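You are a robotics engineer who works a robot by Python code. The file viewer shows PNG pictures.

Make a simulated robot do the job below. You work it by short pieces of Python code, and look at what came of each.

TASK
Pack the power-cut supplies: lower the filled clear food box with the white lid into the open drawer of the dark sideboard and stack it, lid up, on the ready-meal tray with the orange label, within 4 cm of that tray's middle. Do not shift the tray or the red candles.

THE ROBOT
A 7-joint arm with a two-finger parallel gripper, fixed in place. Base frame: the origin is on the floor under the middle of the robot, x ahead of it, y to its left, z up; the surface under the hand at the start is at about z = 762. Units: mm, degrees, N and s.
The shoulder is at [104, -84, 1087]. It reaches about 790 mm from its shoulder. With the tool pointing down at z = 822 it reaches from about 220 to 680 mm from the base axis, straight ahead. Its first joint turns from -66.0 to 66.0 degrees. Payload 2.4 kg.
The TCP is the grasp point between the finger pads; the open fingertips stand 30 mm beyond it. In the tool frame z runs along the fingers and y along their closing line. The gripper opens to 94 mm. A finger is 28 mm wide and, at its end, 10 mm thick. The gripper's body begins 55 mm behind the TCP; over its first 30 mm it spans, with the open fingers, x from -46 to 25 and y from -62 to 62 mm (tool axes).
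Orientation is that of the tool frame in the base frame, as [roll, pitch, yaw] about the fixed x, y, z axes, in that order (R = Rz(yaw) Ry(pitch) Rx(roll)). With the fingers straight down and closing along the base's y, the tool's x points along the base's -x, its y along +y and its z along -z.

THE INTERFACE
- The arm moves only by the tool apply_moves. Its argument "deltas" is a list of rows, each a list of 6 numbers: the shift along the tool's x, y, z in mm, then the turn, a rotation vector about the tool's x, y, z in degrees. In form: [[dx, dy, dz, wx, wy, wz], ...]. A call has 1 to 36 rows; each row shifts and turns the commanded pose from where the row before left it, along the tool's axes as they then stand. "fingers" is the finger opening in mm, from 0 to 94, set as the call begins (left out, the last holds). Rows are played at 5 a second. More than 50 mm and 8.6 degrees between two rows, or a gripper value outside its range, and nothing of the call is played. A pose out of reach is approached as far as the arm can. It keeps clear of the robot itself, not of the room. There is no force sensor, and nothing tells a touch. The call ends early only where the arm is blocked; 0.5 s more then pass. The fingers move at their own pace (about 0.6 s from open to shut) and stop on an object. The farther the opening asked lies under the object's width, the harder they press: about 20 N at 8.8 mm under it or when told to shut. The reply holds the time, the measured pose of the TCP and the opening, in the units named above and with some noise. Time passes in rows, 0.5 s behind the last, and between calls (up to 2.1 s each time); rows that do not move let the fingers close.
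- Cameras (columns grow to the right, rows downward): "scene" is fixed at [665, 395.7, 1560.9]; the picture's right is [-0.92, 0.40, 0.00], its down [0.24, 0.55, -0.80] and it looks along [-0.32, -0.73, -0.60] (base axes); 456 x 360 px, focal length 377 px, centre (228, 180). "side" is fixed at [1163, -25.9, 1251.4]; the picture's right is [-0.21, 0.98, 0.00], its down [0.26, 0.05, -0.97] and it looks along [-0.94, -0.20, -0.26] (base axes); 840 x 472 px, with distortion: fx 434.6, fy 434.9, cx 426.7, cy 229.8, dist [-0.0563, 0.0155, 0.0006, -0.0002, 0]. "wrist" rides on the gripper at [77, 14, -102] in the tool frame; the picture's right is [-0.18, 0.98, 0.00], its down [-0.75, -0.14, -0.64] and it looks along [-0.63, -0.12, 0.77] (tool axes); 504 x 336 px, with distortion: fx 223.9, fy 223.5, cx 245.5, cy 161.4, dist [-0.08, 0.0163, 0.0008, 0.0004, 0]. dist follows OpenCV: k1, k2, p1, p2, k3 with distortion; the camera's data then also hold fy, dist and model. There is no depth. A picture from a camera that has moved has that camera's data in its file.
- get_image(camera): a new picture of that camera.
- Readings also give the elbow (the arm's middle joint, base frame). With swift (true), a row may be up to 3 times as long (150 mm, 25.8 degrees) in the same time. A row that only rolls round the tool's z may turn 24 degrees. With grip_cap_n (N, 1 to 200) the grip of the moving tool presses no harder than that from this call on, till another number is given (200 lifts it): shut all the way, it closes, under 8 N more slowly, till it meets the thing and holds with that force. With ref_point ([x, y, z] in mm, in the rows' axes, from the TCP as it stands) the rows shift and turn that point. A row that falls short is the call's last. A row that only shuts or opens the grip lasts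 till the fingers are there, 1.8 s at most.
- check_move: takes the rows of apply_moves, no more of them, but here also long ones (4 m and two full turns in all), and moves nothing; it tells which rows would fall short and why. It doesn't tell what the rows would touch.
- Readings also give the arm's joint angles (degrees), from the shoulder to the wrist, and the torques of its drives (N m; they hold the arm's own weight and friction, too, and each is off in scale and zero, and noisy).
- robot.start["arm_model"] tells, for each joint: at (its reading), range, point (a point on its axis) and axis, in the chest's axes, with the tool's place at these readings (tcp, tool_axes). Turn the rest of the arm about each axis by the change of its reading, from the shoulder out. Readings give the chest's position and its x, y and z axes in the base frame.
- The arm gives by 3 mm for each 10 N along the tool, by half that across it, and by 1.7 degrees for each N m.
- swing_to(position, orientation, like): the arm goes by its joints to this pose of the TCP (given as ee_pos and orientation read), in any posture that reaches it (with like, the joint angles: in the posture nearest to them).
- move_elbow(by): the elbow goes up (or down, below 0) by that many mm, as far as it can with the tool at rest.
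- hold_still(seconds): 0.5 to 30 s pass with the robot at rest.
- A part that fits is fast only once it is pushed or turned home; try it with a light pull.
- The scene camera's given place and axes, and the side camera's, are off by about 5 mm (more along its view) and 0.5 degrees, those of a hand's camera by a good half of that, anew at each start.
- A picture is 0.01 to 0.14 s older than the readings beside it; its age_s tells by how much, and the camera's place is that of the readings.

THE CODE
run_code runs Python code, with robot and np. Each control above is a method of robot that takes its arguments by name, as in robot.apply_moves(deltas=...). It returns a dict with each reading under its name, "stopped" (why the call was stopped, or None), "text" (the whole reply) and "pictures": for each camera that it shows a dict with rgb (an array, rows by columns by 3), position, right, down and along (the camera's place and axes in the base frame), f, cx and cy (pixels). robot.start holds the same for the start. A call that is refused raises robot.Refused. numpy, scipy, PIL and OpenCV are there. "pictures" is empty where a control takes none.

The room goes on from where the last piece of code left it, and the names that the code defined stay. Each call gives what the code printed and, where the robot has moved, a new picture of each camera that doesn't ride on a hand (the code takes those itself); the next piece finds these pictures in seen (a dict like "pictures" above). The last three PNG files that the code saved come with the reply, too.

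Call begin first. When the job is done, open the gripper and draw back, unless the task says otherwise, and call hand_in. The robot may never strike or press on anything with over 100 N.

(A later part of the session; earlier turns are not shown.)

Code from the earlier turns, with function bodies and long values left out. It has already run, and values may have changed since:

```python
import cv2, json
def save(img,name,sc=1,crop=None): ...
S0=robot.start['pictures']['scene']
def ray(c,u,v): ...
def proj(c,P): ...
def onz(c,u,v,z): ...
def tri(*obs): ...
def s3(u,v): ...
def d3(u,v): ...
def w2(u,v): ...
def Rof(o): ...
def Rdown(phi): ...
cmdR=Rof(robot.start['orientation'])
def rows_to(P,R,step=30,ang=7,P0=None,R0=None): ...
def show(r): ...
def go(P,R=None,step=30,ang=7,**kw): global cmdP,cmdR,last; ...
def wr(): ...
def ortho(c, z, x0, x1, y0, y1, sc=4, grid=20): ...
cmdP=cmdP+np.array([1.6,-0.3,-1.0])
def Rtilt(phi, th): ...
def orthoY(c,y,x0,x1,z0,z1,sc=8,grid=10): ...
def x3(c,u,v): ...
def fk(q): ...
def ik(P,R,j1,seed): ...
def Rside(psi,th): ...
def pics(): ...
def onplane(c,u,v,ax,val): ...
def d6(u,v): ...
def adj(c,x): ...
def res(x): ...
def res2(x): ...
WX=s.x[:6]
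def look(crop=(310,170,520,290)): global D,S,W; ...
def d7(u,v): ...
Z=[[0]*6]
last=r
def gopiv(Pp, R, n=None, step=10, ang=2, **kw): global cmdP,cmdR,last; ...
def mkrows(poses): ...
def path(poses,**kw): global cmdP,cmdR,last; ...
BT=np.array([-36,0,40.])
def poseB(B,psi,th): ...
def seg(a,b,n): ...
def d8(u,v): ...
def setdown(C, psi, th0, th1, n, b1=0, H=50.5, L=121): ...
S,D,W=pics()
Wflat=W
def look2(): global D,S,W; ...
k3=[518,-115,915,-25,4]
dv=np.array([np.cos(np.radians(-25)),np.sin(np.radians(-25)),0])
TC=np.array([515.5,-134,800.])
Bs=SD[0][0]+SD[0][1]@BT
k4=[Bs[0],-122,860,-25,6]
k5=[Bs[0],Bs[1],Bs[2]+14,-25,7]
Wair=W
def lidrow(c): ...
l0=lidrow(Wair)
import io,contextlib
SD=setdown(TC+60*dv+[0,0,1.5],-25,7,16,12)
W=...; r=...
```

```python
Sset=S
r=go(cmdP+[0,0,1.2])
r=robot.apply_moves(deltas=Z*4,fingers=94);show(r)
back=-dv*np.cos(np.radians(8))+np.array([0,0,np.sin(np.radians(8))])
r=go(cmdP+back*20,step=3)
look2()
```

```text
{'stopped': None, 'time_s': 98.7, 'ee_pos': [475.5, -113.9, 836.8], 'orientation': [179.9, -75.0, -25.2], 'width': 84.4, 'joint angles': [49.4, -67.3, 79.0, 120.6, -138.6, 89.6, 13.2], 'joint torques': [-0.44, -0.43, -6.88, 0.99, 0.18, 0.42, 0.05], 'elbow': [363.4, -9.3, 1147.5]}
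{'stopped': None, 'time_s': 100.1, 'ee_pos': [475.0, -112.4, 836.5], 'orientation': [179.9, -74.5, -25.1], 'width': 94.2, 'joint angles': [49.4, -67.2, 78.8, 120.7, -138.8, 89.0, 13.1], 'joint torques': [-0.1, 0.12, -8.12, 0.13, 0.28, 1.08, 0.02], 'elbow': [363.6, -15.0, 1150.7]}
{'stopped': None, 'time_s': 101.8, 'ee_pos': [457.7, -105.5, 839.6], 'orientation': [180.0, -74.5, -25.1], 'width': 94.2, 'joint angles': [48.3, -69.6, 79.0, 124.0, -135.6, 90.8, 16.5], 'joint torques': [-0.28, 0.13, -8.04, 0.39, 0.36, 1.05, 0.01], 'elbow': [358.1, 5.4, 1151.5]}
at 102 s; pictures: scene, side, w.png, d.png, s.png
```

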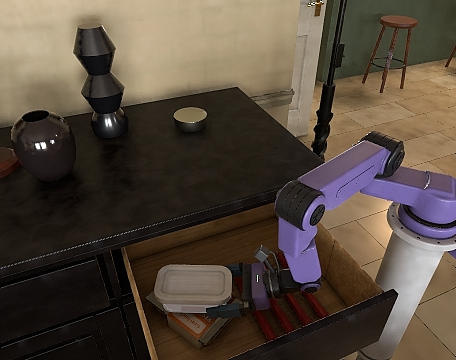

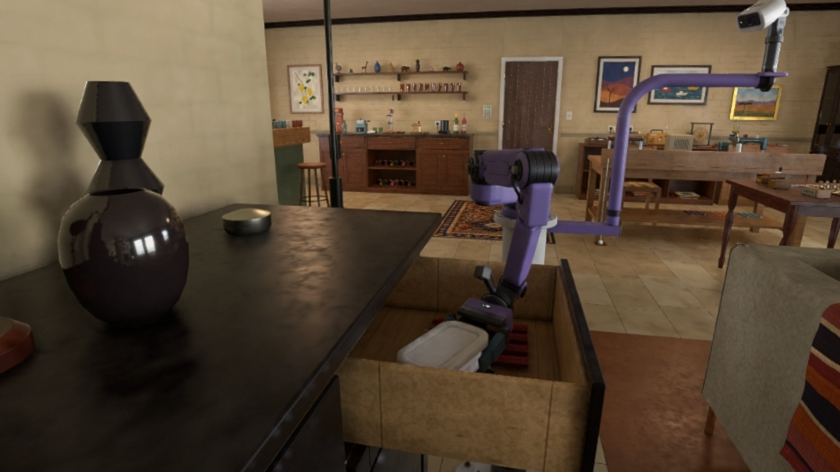

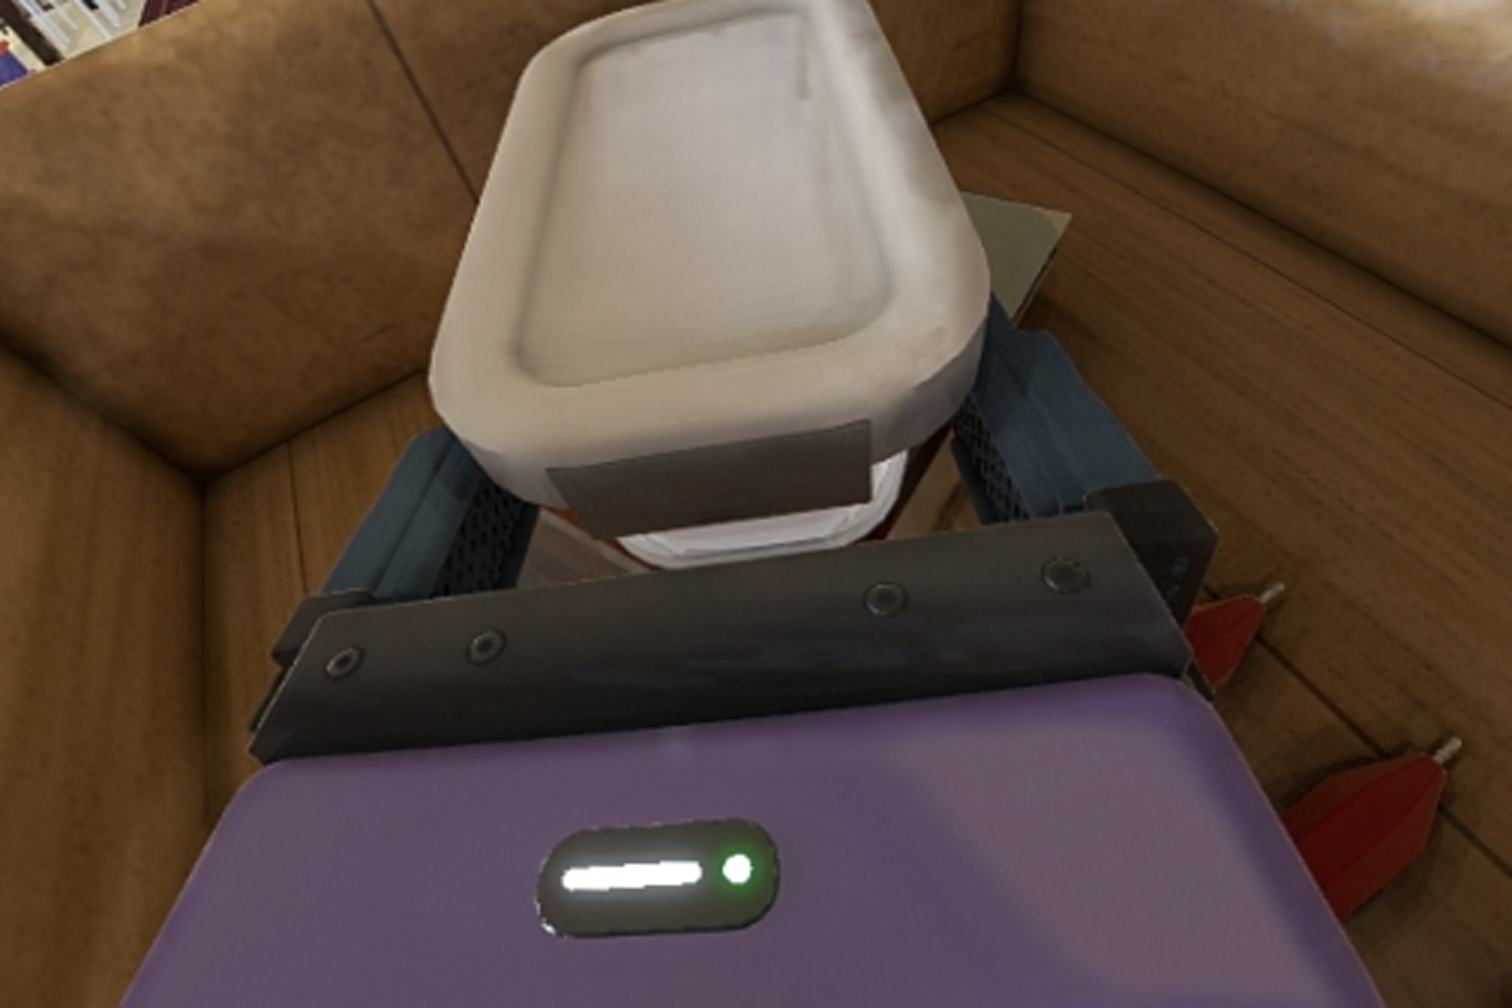

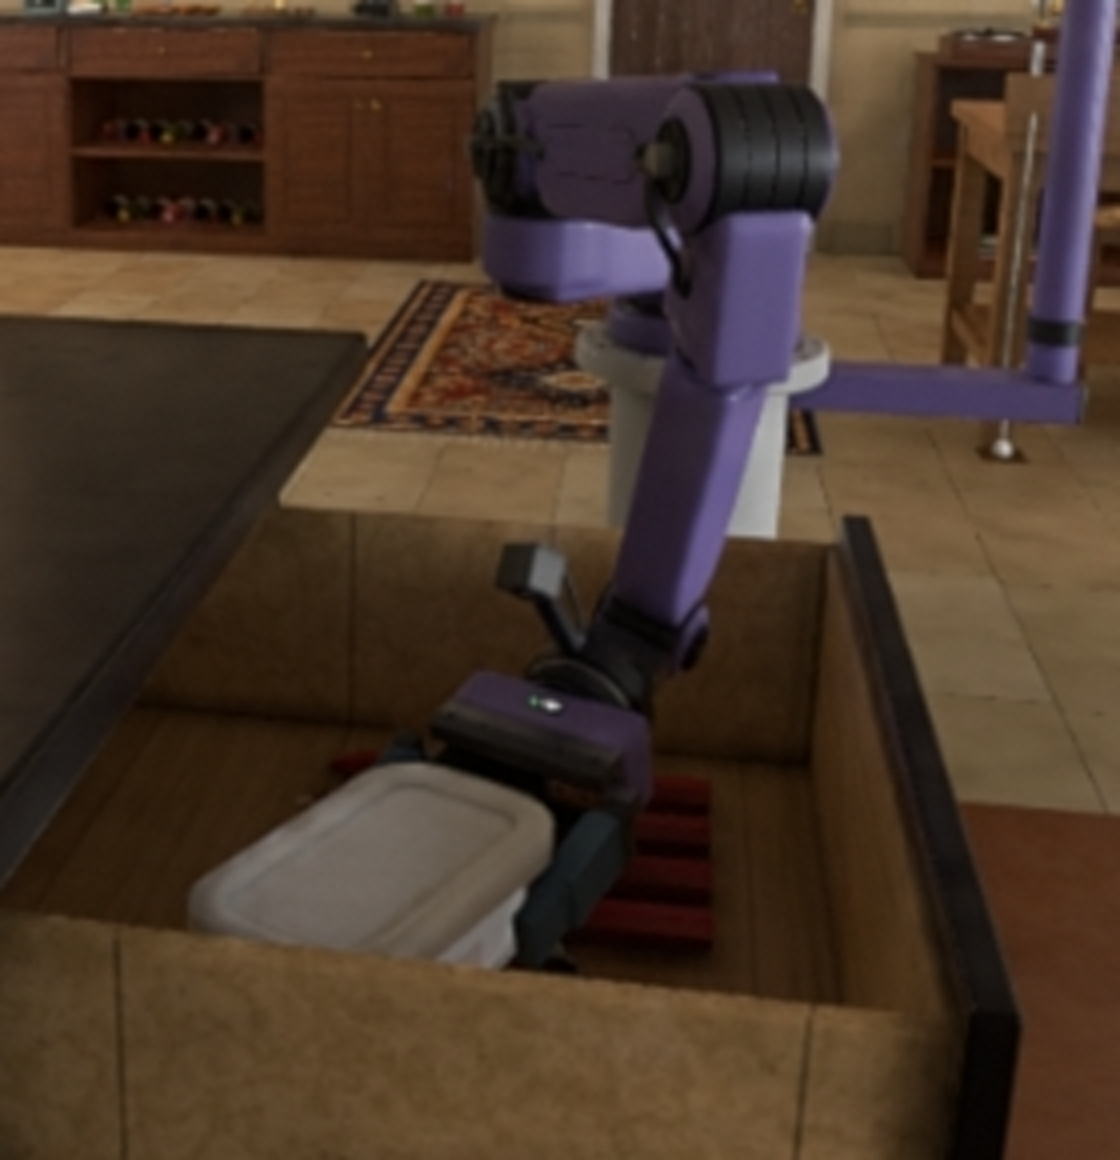

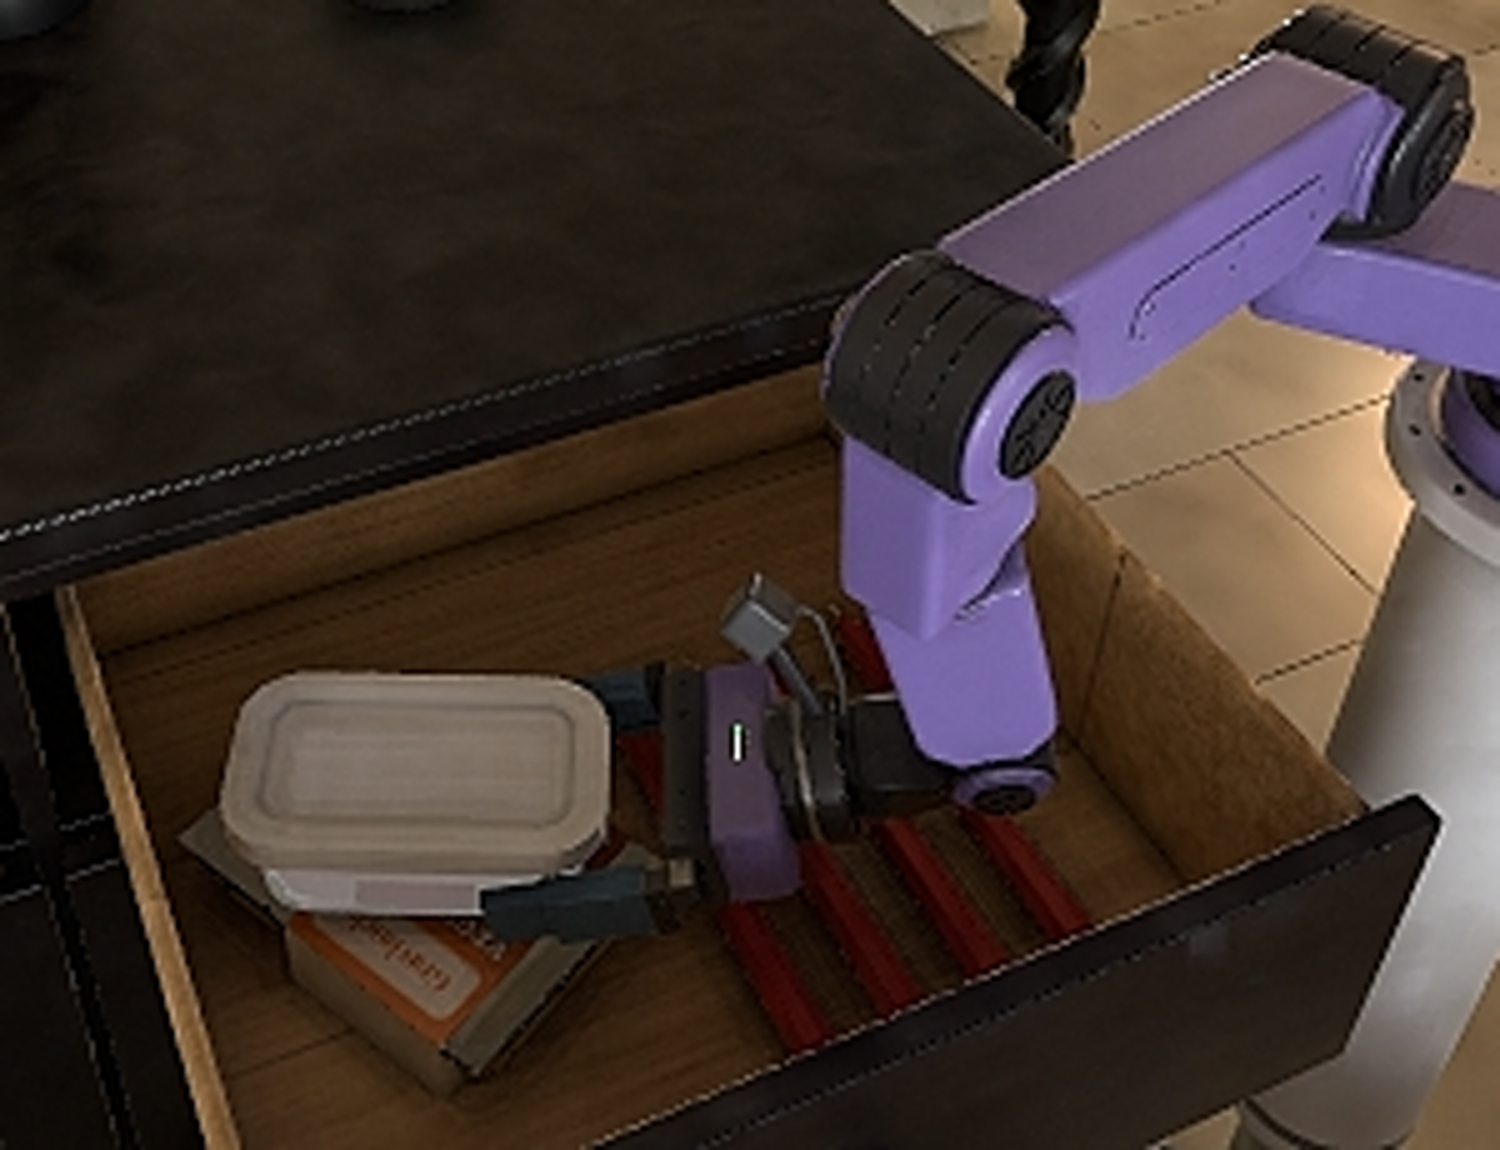

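```python
r=go(cmdP+back*25,Rside(-25,19),step=4)
r=go(cmdP+back*31,Rside(-25,30),step=4,ang=2)
print(fk(r['joint angles'])[2][5])
look2()
```

```text
{'stopped': None, 'time_s': 103.5, 'ee_pos': [433.9, -95.1, 841.9], 'orientation': [179.7, -70.9, -24.8], 'width': 94.2, 'joint angles': [48.3, -73.9, 77.0, 129.1, -132.9, 88.2, 19.9], 'joint torques': [-0.18, 0.05, -7.48, 0.61, 0.45, 0.99, 0.02], 'elbow': [349.0, 25.1, 1162.0]}
{'stopped': None, 'time_s': 105.4, 'ee_pos': [405.9, -82.0, 847.6], 'orientation': [179.4, -59.9, -24.5], 'width': 94.2, 'joint angles': [45.7, -74.5, 69.8, 138.2, -134.4, 78.2, 22.4], 'joint torques': [-0.13, 0.19, -7.17, 0.86, 0.47, 0.85, -0.03], 'elbow': [340.0, 41.9, 1195.2]}
[251.05792196  -9.02090221 945.54948638]
at 105 s; pictures: scene, side, w.png, d.png, s.png
```

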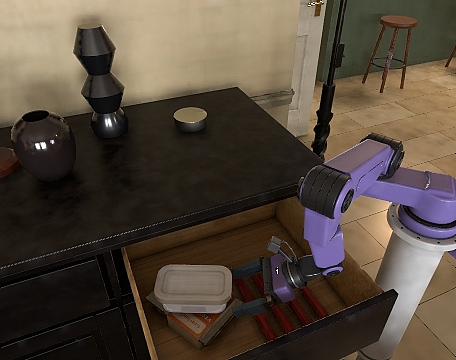

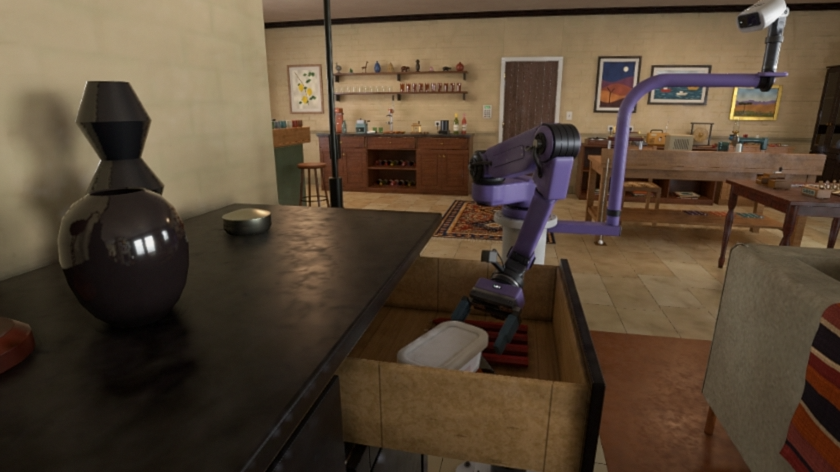

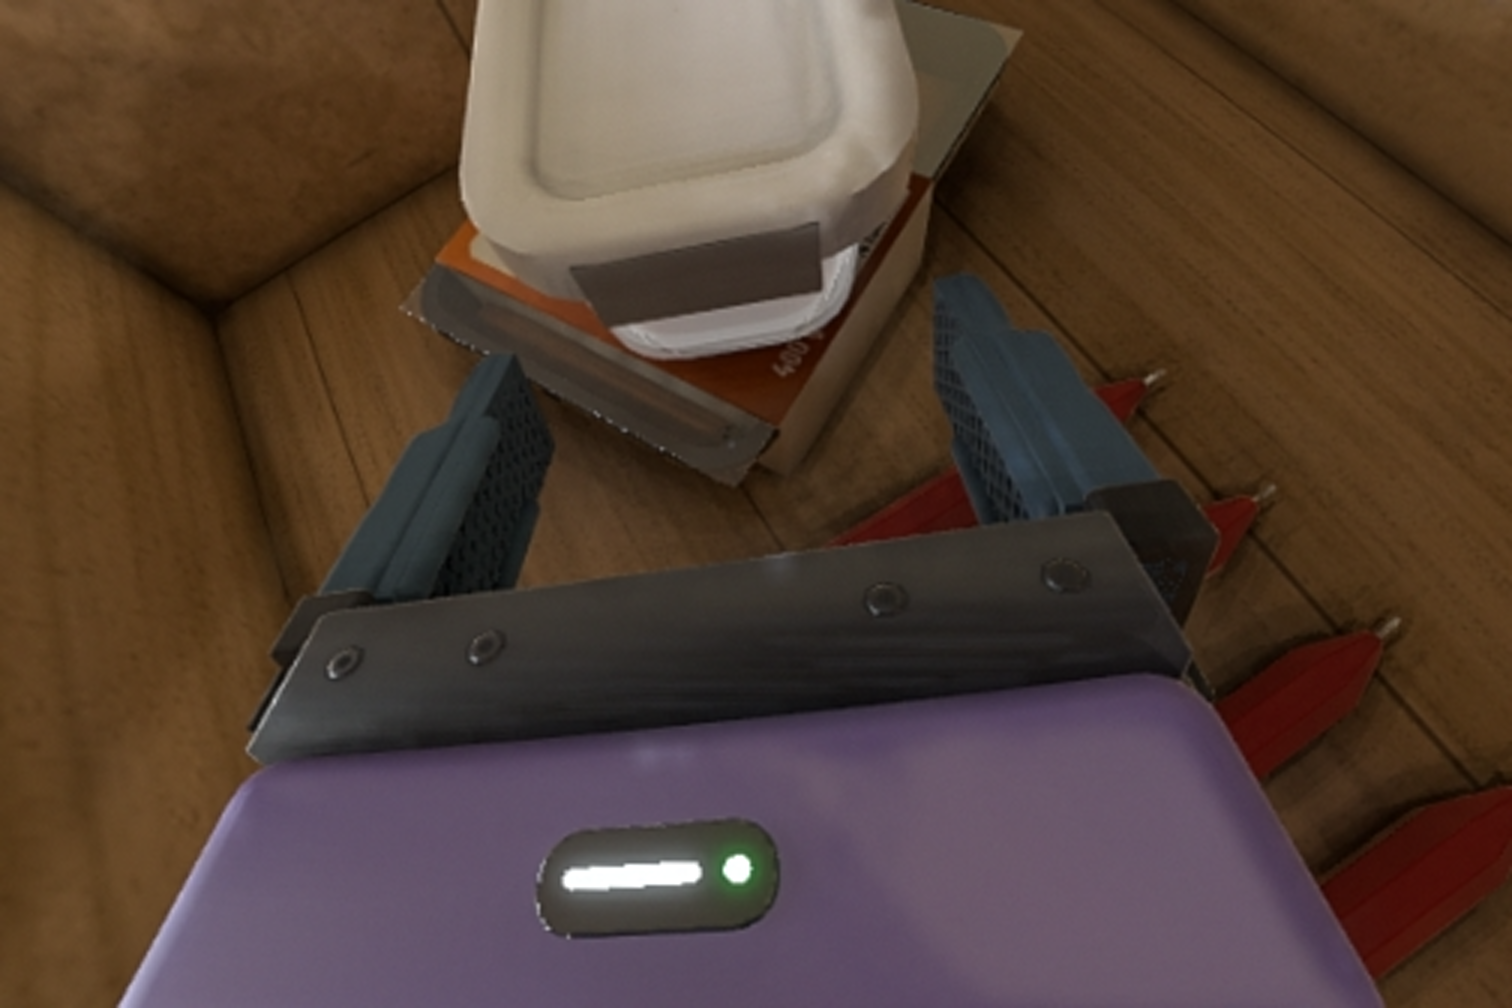

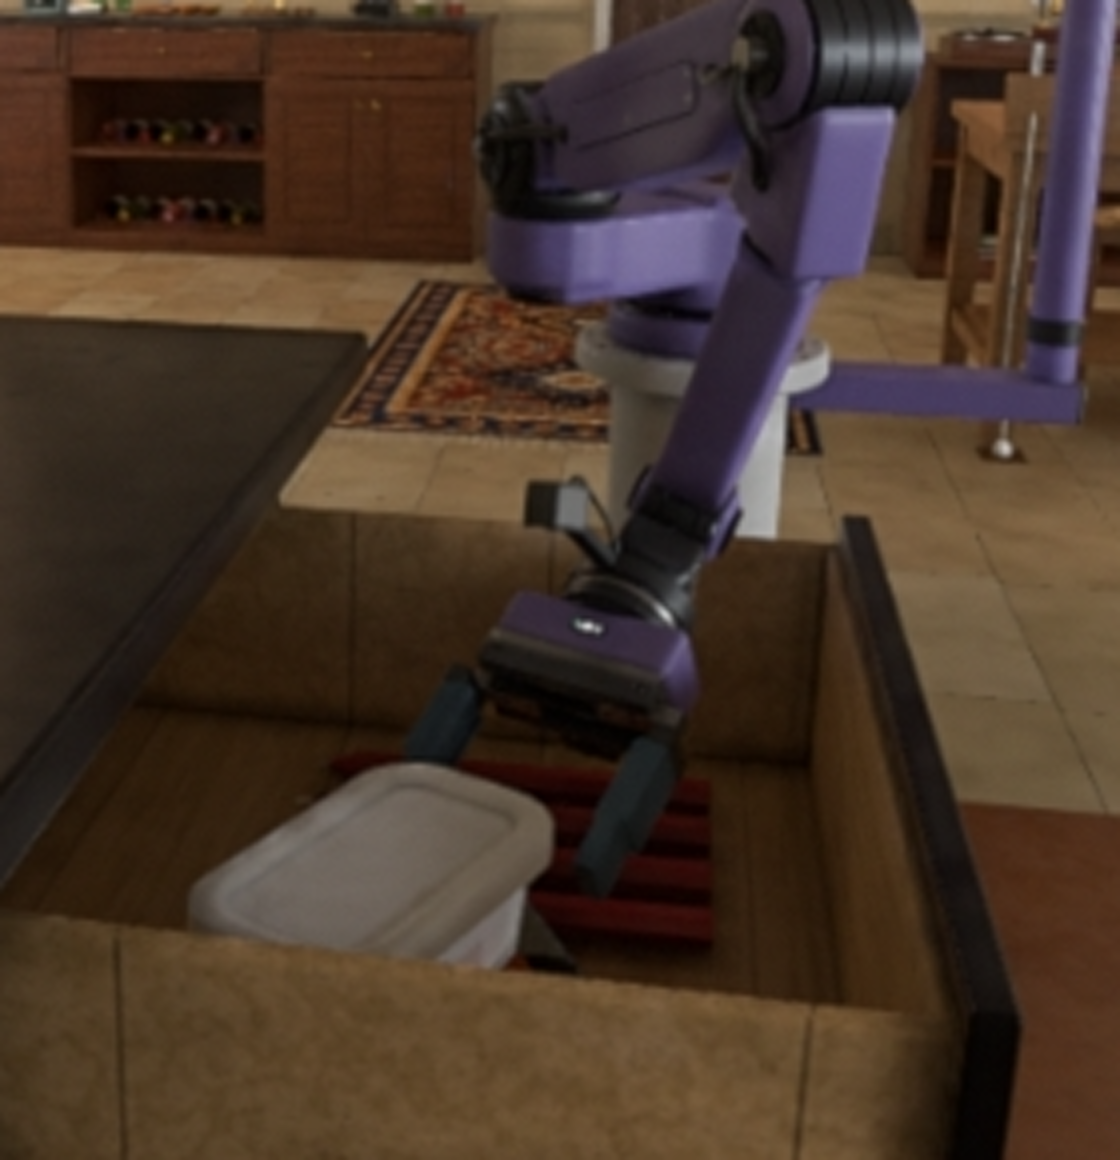

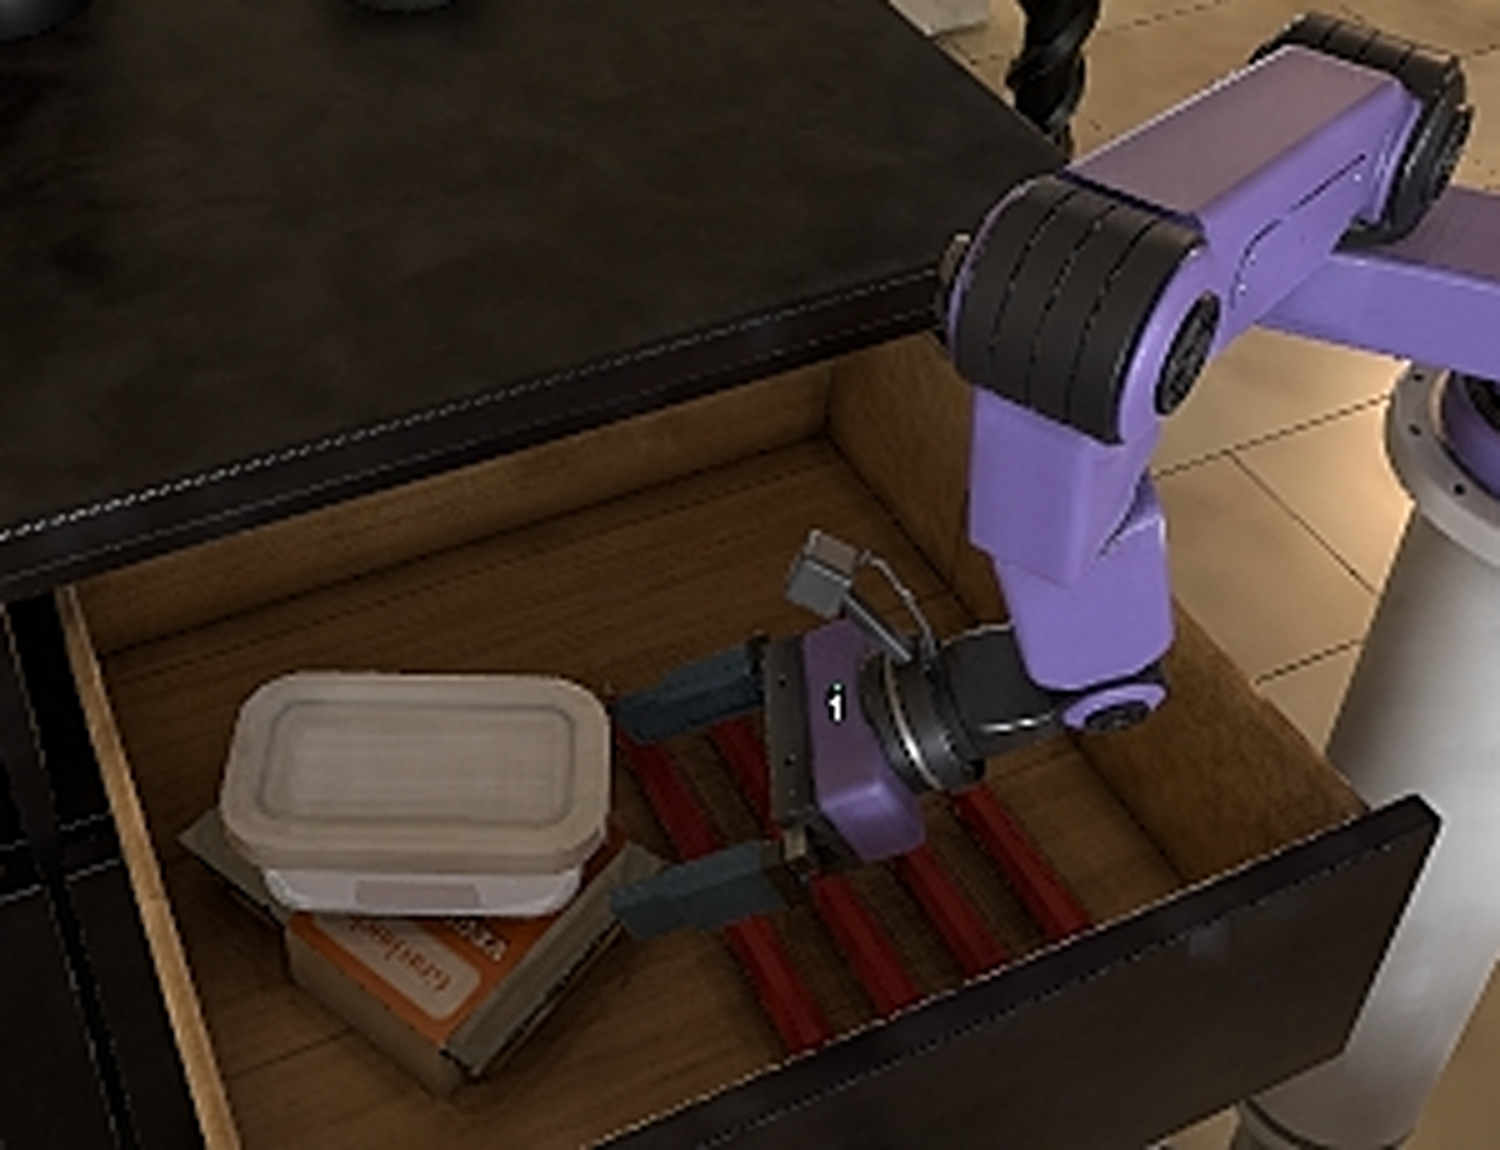

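```python
way=[([404,-81,885],Rside(-25,42)),([420,-86,925],Rside(-25,45)),([490,-100,1010],Rside(-25,45)),([500,-90,1080],Rside(-25,50))]
q=np.array(last['joint angles'])
for P,R in way:
    q,c=ik(np.array(P,float),R,48,q);print(q.round(0),round(c,2),fk(q)[2][5].round(0))
rows=[];P0,R0=cmdP,cmdR
for P,R in way:
    rows+=rows_to(P,R,20,4,P0,R0);P0,R0=np.array(P,float),R
ck=robot.check_move(deltas=rows)['text'];print(ck)
if 'every row is in reach' in ck:
    for P,R in way:
        r=go(P,R,step=12,ang=3)
        if r['stopped']:break
look2()
```

```text
[  48.  -72.   51.  144. -139.   59.   13.] 0.0 [ 271.  -19. 1018.]
[  48.  -68.   37.  144. -137.   46.    2.] 0.0 [ 293.  -27. 1065.]
[  48.  -60.   22.  131. -114.   28.  -35.] 0.0 [ 363.  -41. 1150.]
[ 48. -60.  13. 121. -63.  26. -90.] 0.0 [ 385.  -36. 1232.]
every row is in reach
{'stopped': None, 'time_s': 106.9, 'ee_pos': [403.4, -79.3, 883.8], 'orientation': [179.7, -47.8, -24.8], 'width': 94.2, 'joint angles': [52.9, -78.3, 50.4, 141.9, -136.4, 56.3, 11.1], 'joint torques': [-0.57, -0.04, -6.81, -0.1, 0.24, 0.95, 0.03], 'elbow': [297.8, -4.6, 1283.6]}
{'stopped': None, 'time_s': 108.1, 'ee_pos': [419.3, -83.8, 924.4], 'orientation': [-180.0, -44.8, -25.0], 'width': 94.2, 'joint angles': [53.3, -74.7, 37.9, 141.7, -133.4, 44.6, -0.4], 'joint torques': [-0.12, -0.21, -6.53, -0.94, 0.02, 0.93, 0.07], 'elbow': [266.5, -37.8, 1335.2]}
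{'stopped': None, 'time_s': 110.6, 'ee_pos': [490.1, -98.1, 1010.2], 'orientation': [-179.9, -44.8, -25.1], 'width': 94.2, 'joint angles': [44.2, -55.7, 21.7, 132.8, -116.2, 27.9, -33.1], 'joint torques': [0.25, -0.35, -6.3, -2.85, -0.31, 0.78, 0.06], 'elbow': [227.1, -65.8, 1382.2]}
{'stopped': None, 'time_s': 112.3, 'ee_pos': [500.3, -88.9, 1078.7], 'orientation': [-179.7, -39.9, -25.2], 'width': 94.2, 'joint angles': [28.3, -34.6, 7.2, 128.8, -67.0, 21.1, -89.3], 'joint torques': [0.29, -0.2, -5.92, -3.63, -0.37, 0.02, 0.06], 'elbow': [179.6, -56.8, 1407.9]}
at 112 s; pictures: scene, side, w.png, d.png, s.png
```

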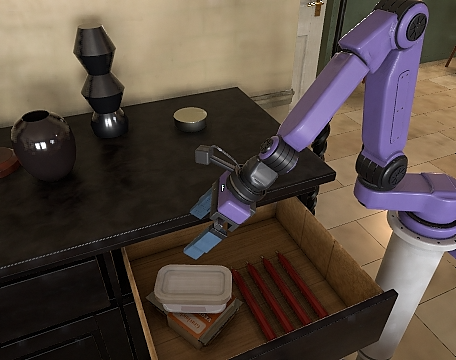

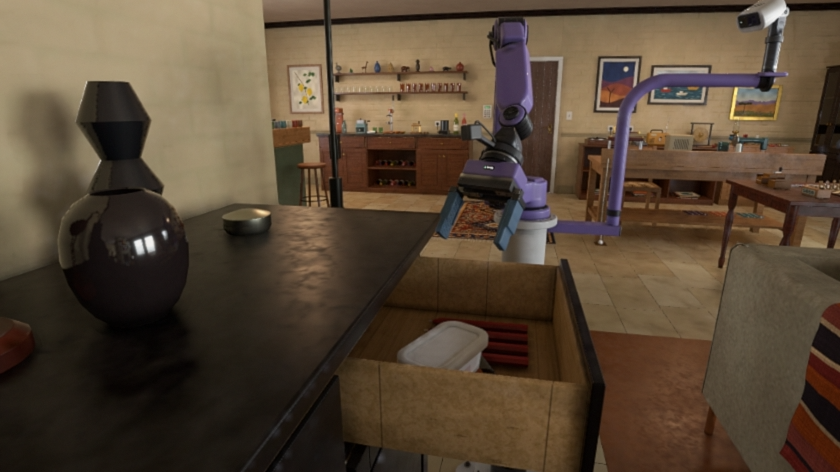

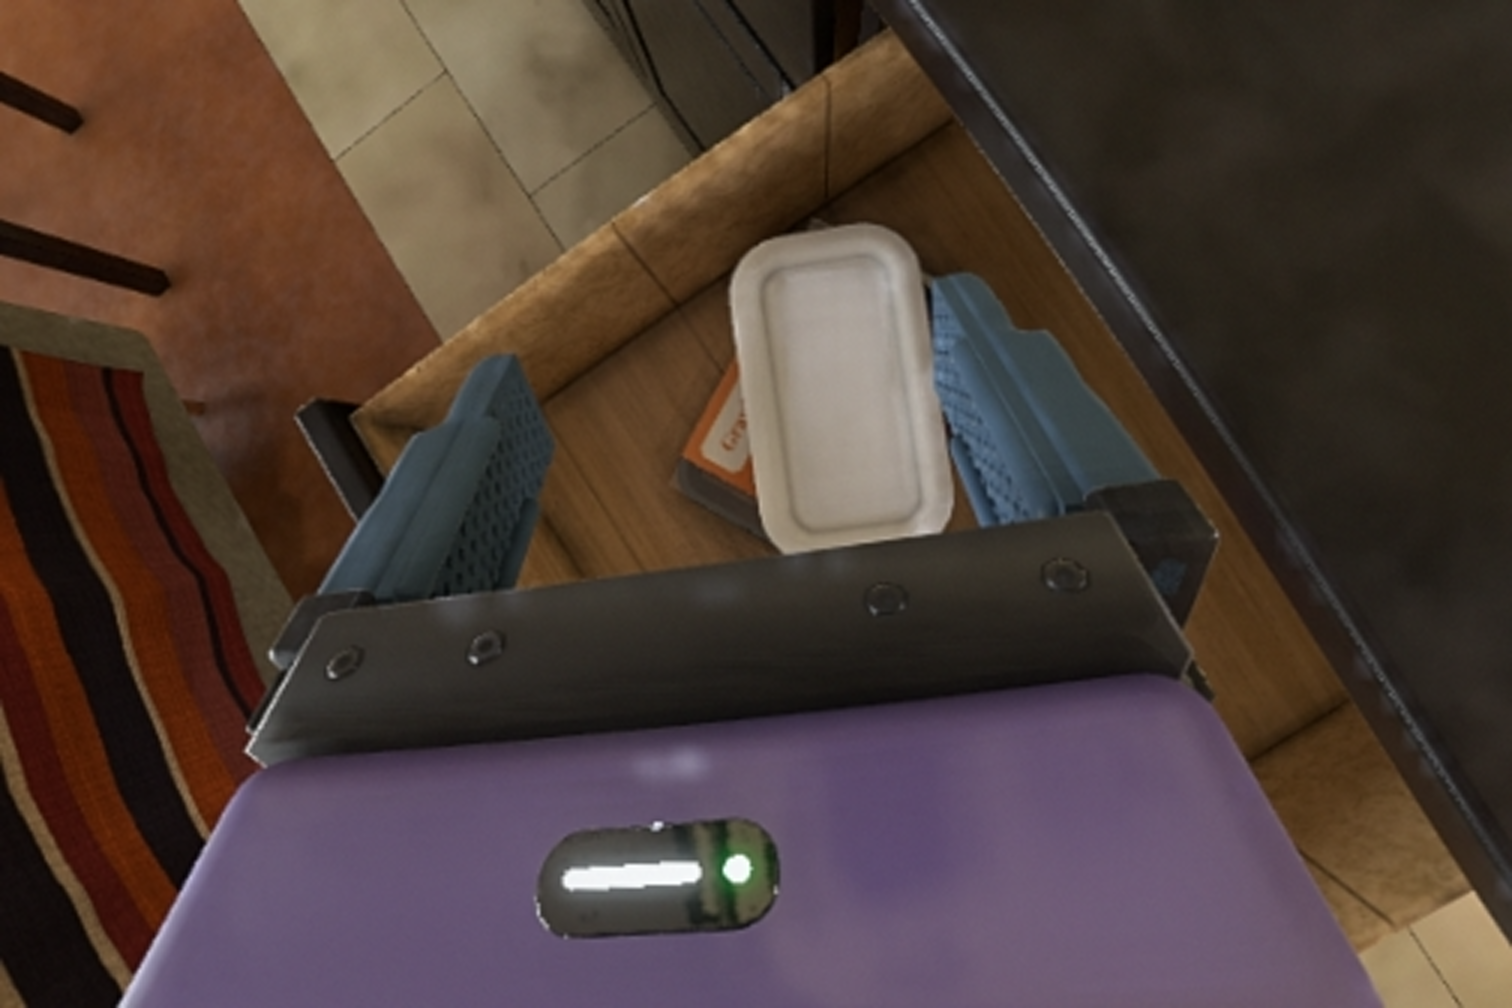

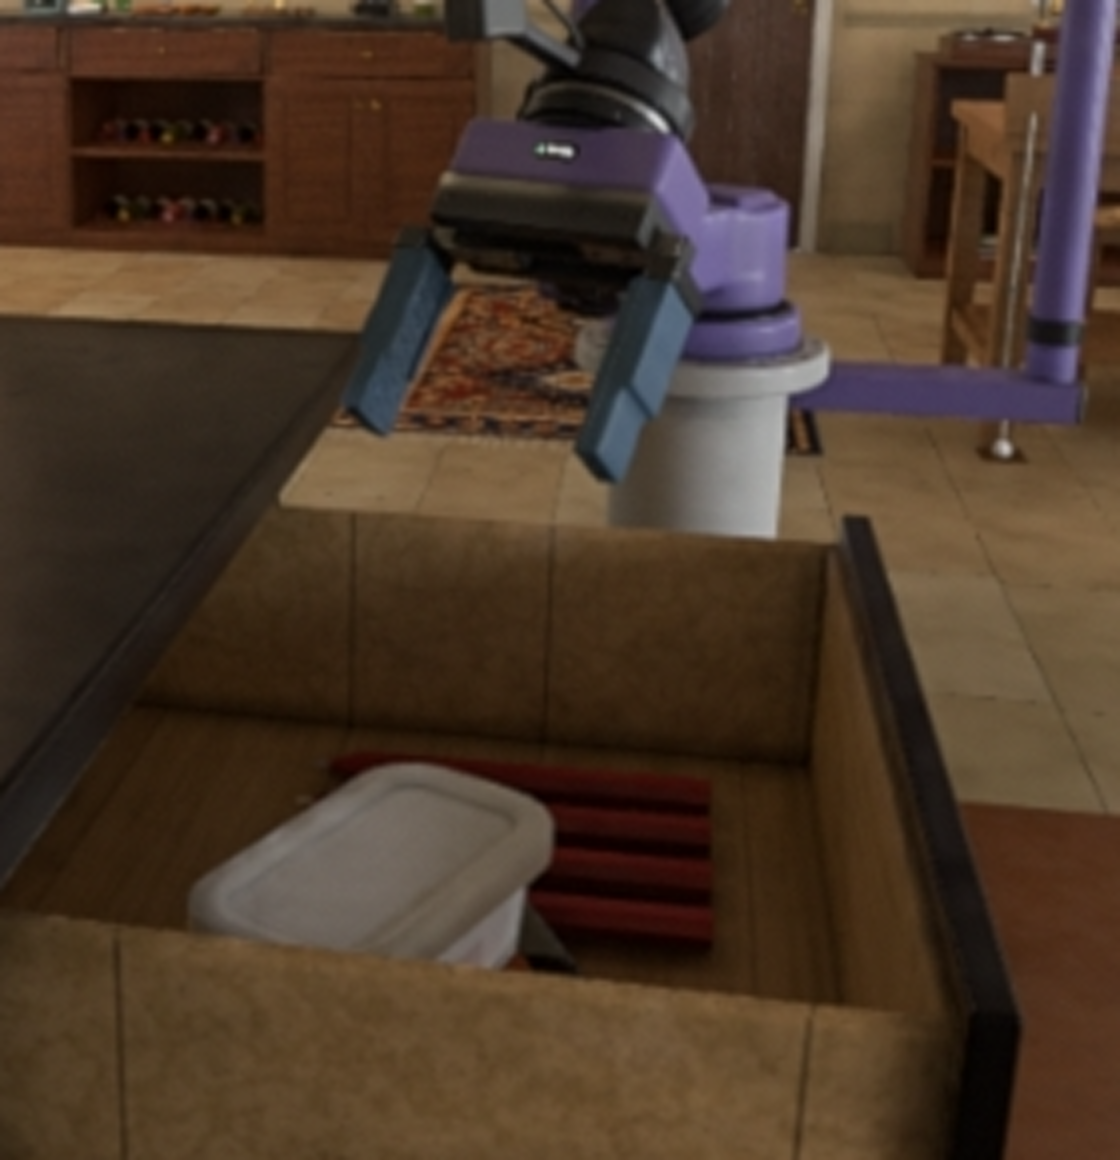

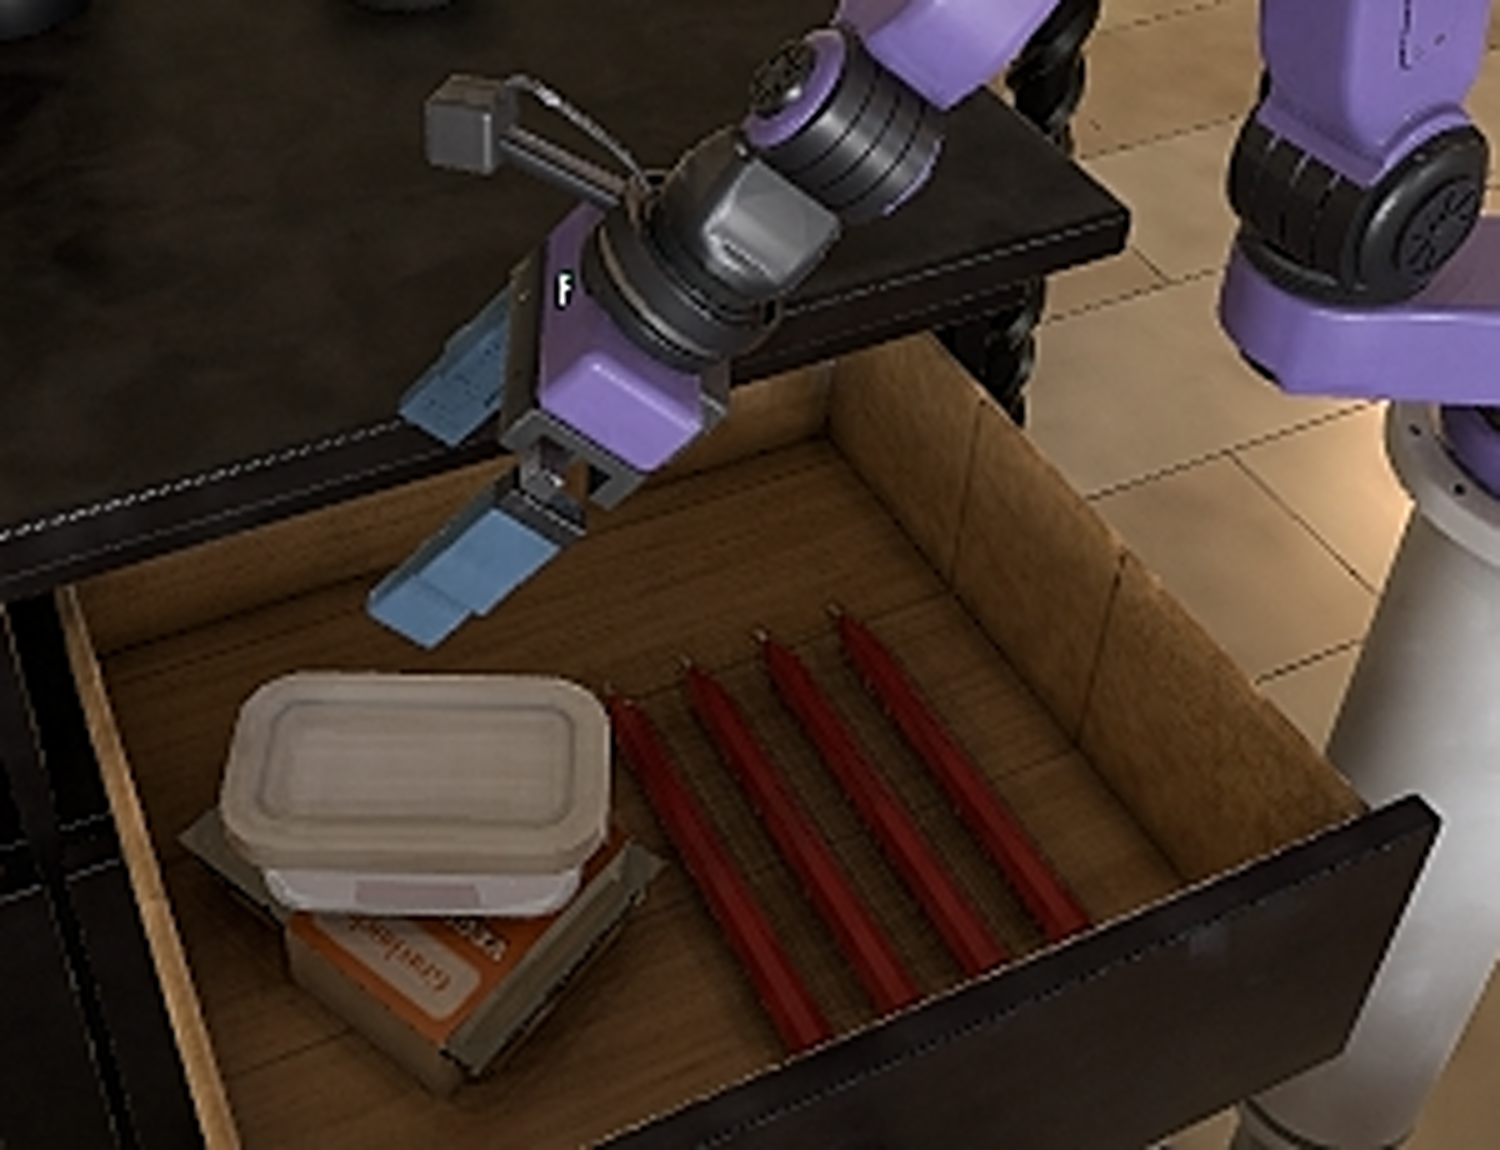

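```python
r=robot.hold_still(seconds=3)
S,D,W=pics()
Wa=adj(W,WX)
cs=[onz(*x3(Wa,u,v),868) for u,v in[(800,230),(858,546),(738,380),(938,370)]]
print(np.round(cs,1))
im=ortho(Wa,868,400,640,-250,-20,4)
cv2.drawMarker(im,(int((515.5-400)*4),int((-20+134)*4)),(255,0,0),0,20,2)
cv2.circle(im,(int((515.5-400)*4),int((-20+134)*4)),160,(255,0,0),1)
save(im,'o.png')
a=S0['rgb'][230:360,120:400];b=S['rgb'][230:360,120:400]
save(np.vstack([a,b,np.clip(np.abs(a.astype(int)-b)*3,0,255).astype(np.uint8)]),'c.png',3.5)
```

```text
[[ 596.1 -163.   868. ]
 [ 444.8  -98.5  868. ]
 [ 549.2  -94.   868. ]
 [ 497.1 -180.3  868. ]]
at 115 s; pictures: scene, side, o.png, c.png
```

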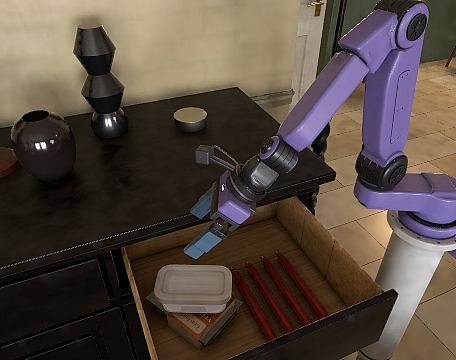

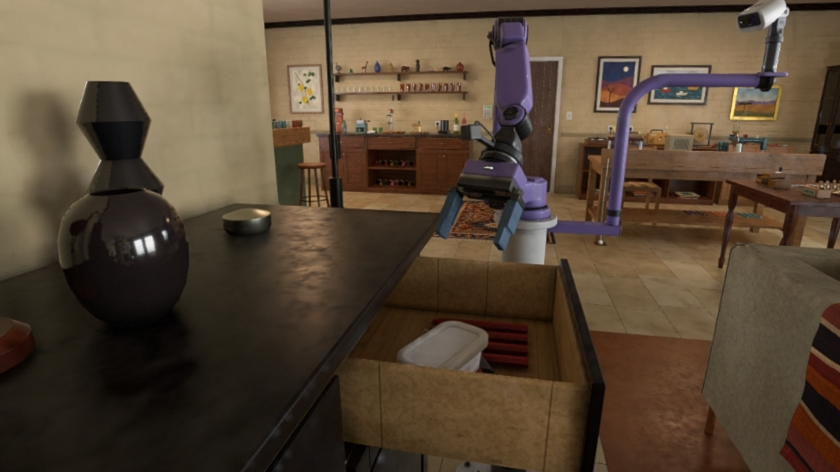

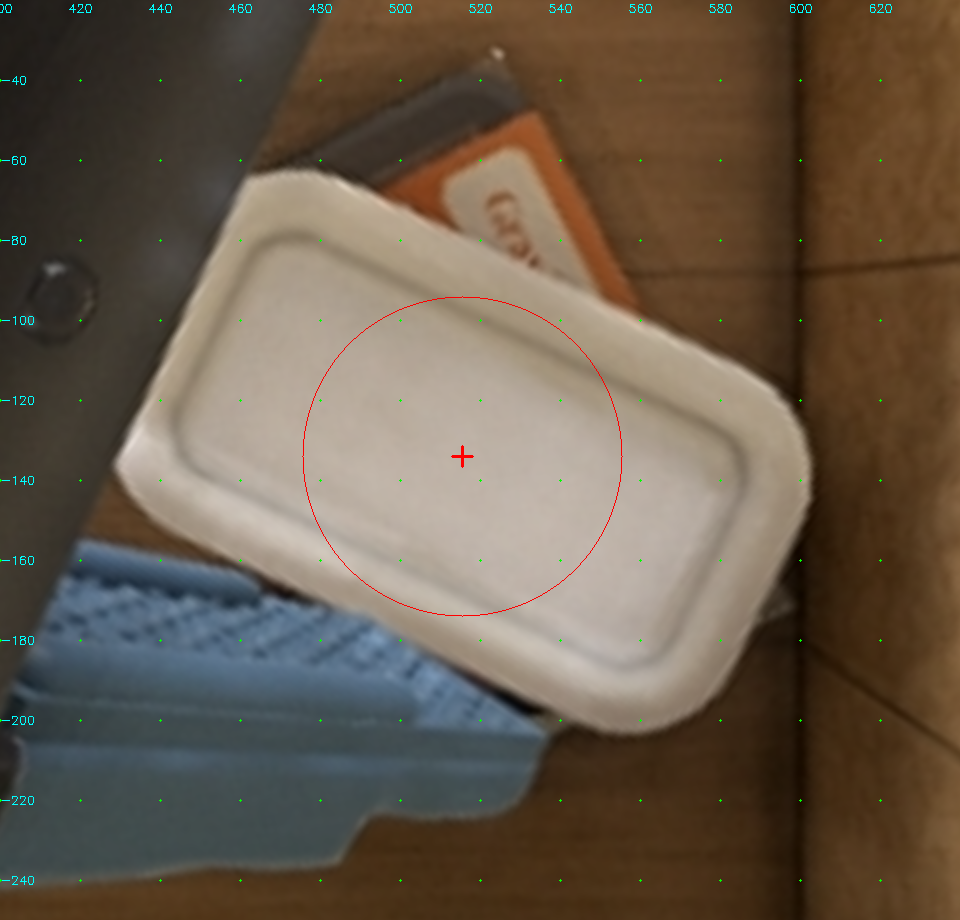

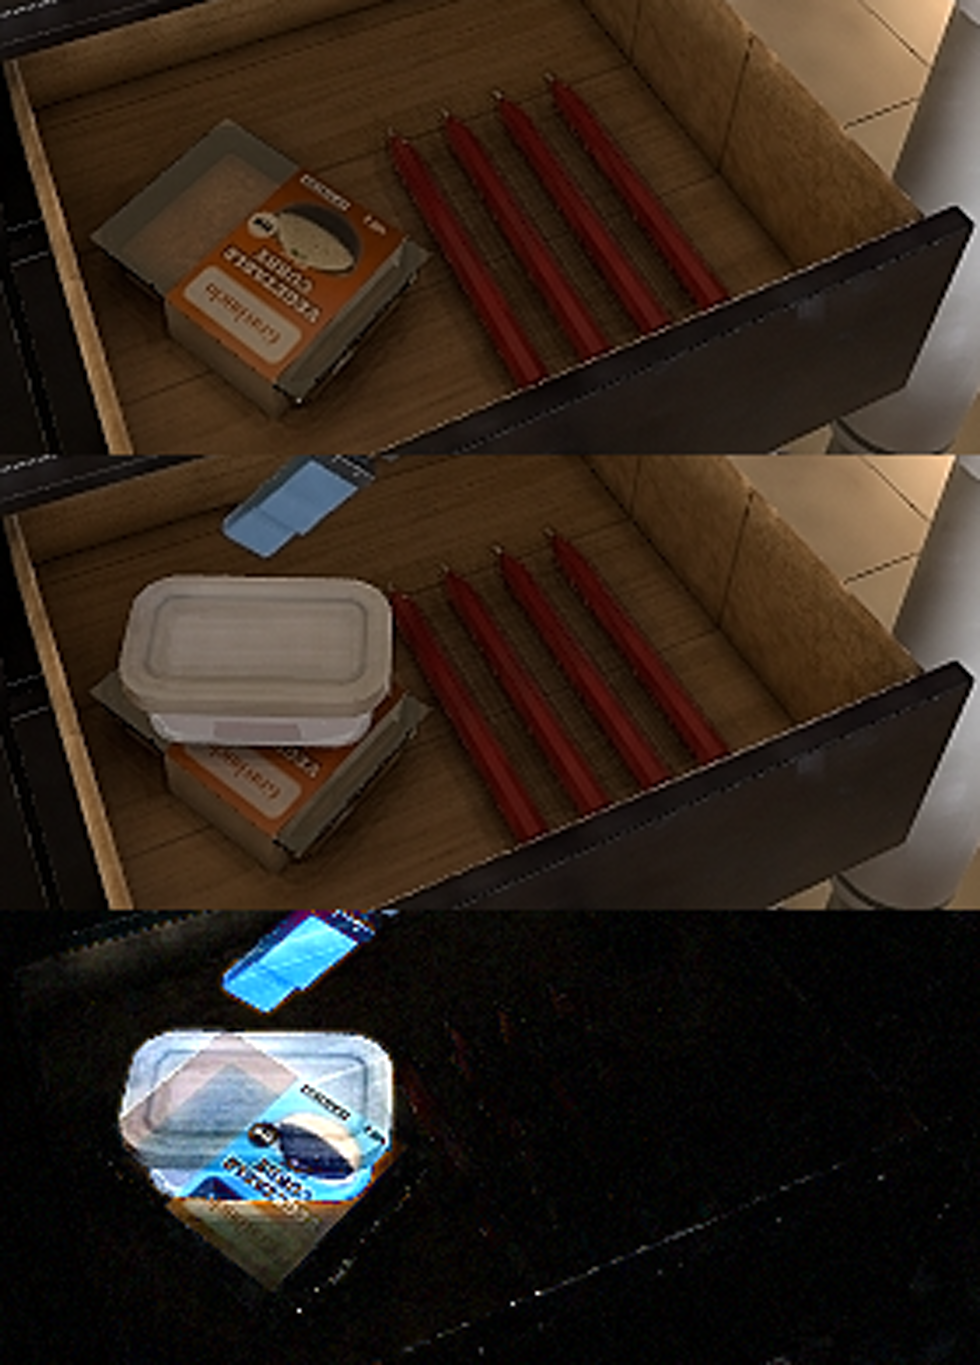

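Request:
hand_in()

```text
Handed in.
```

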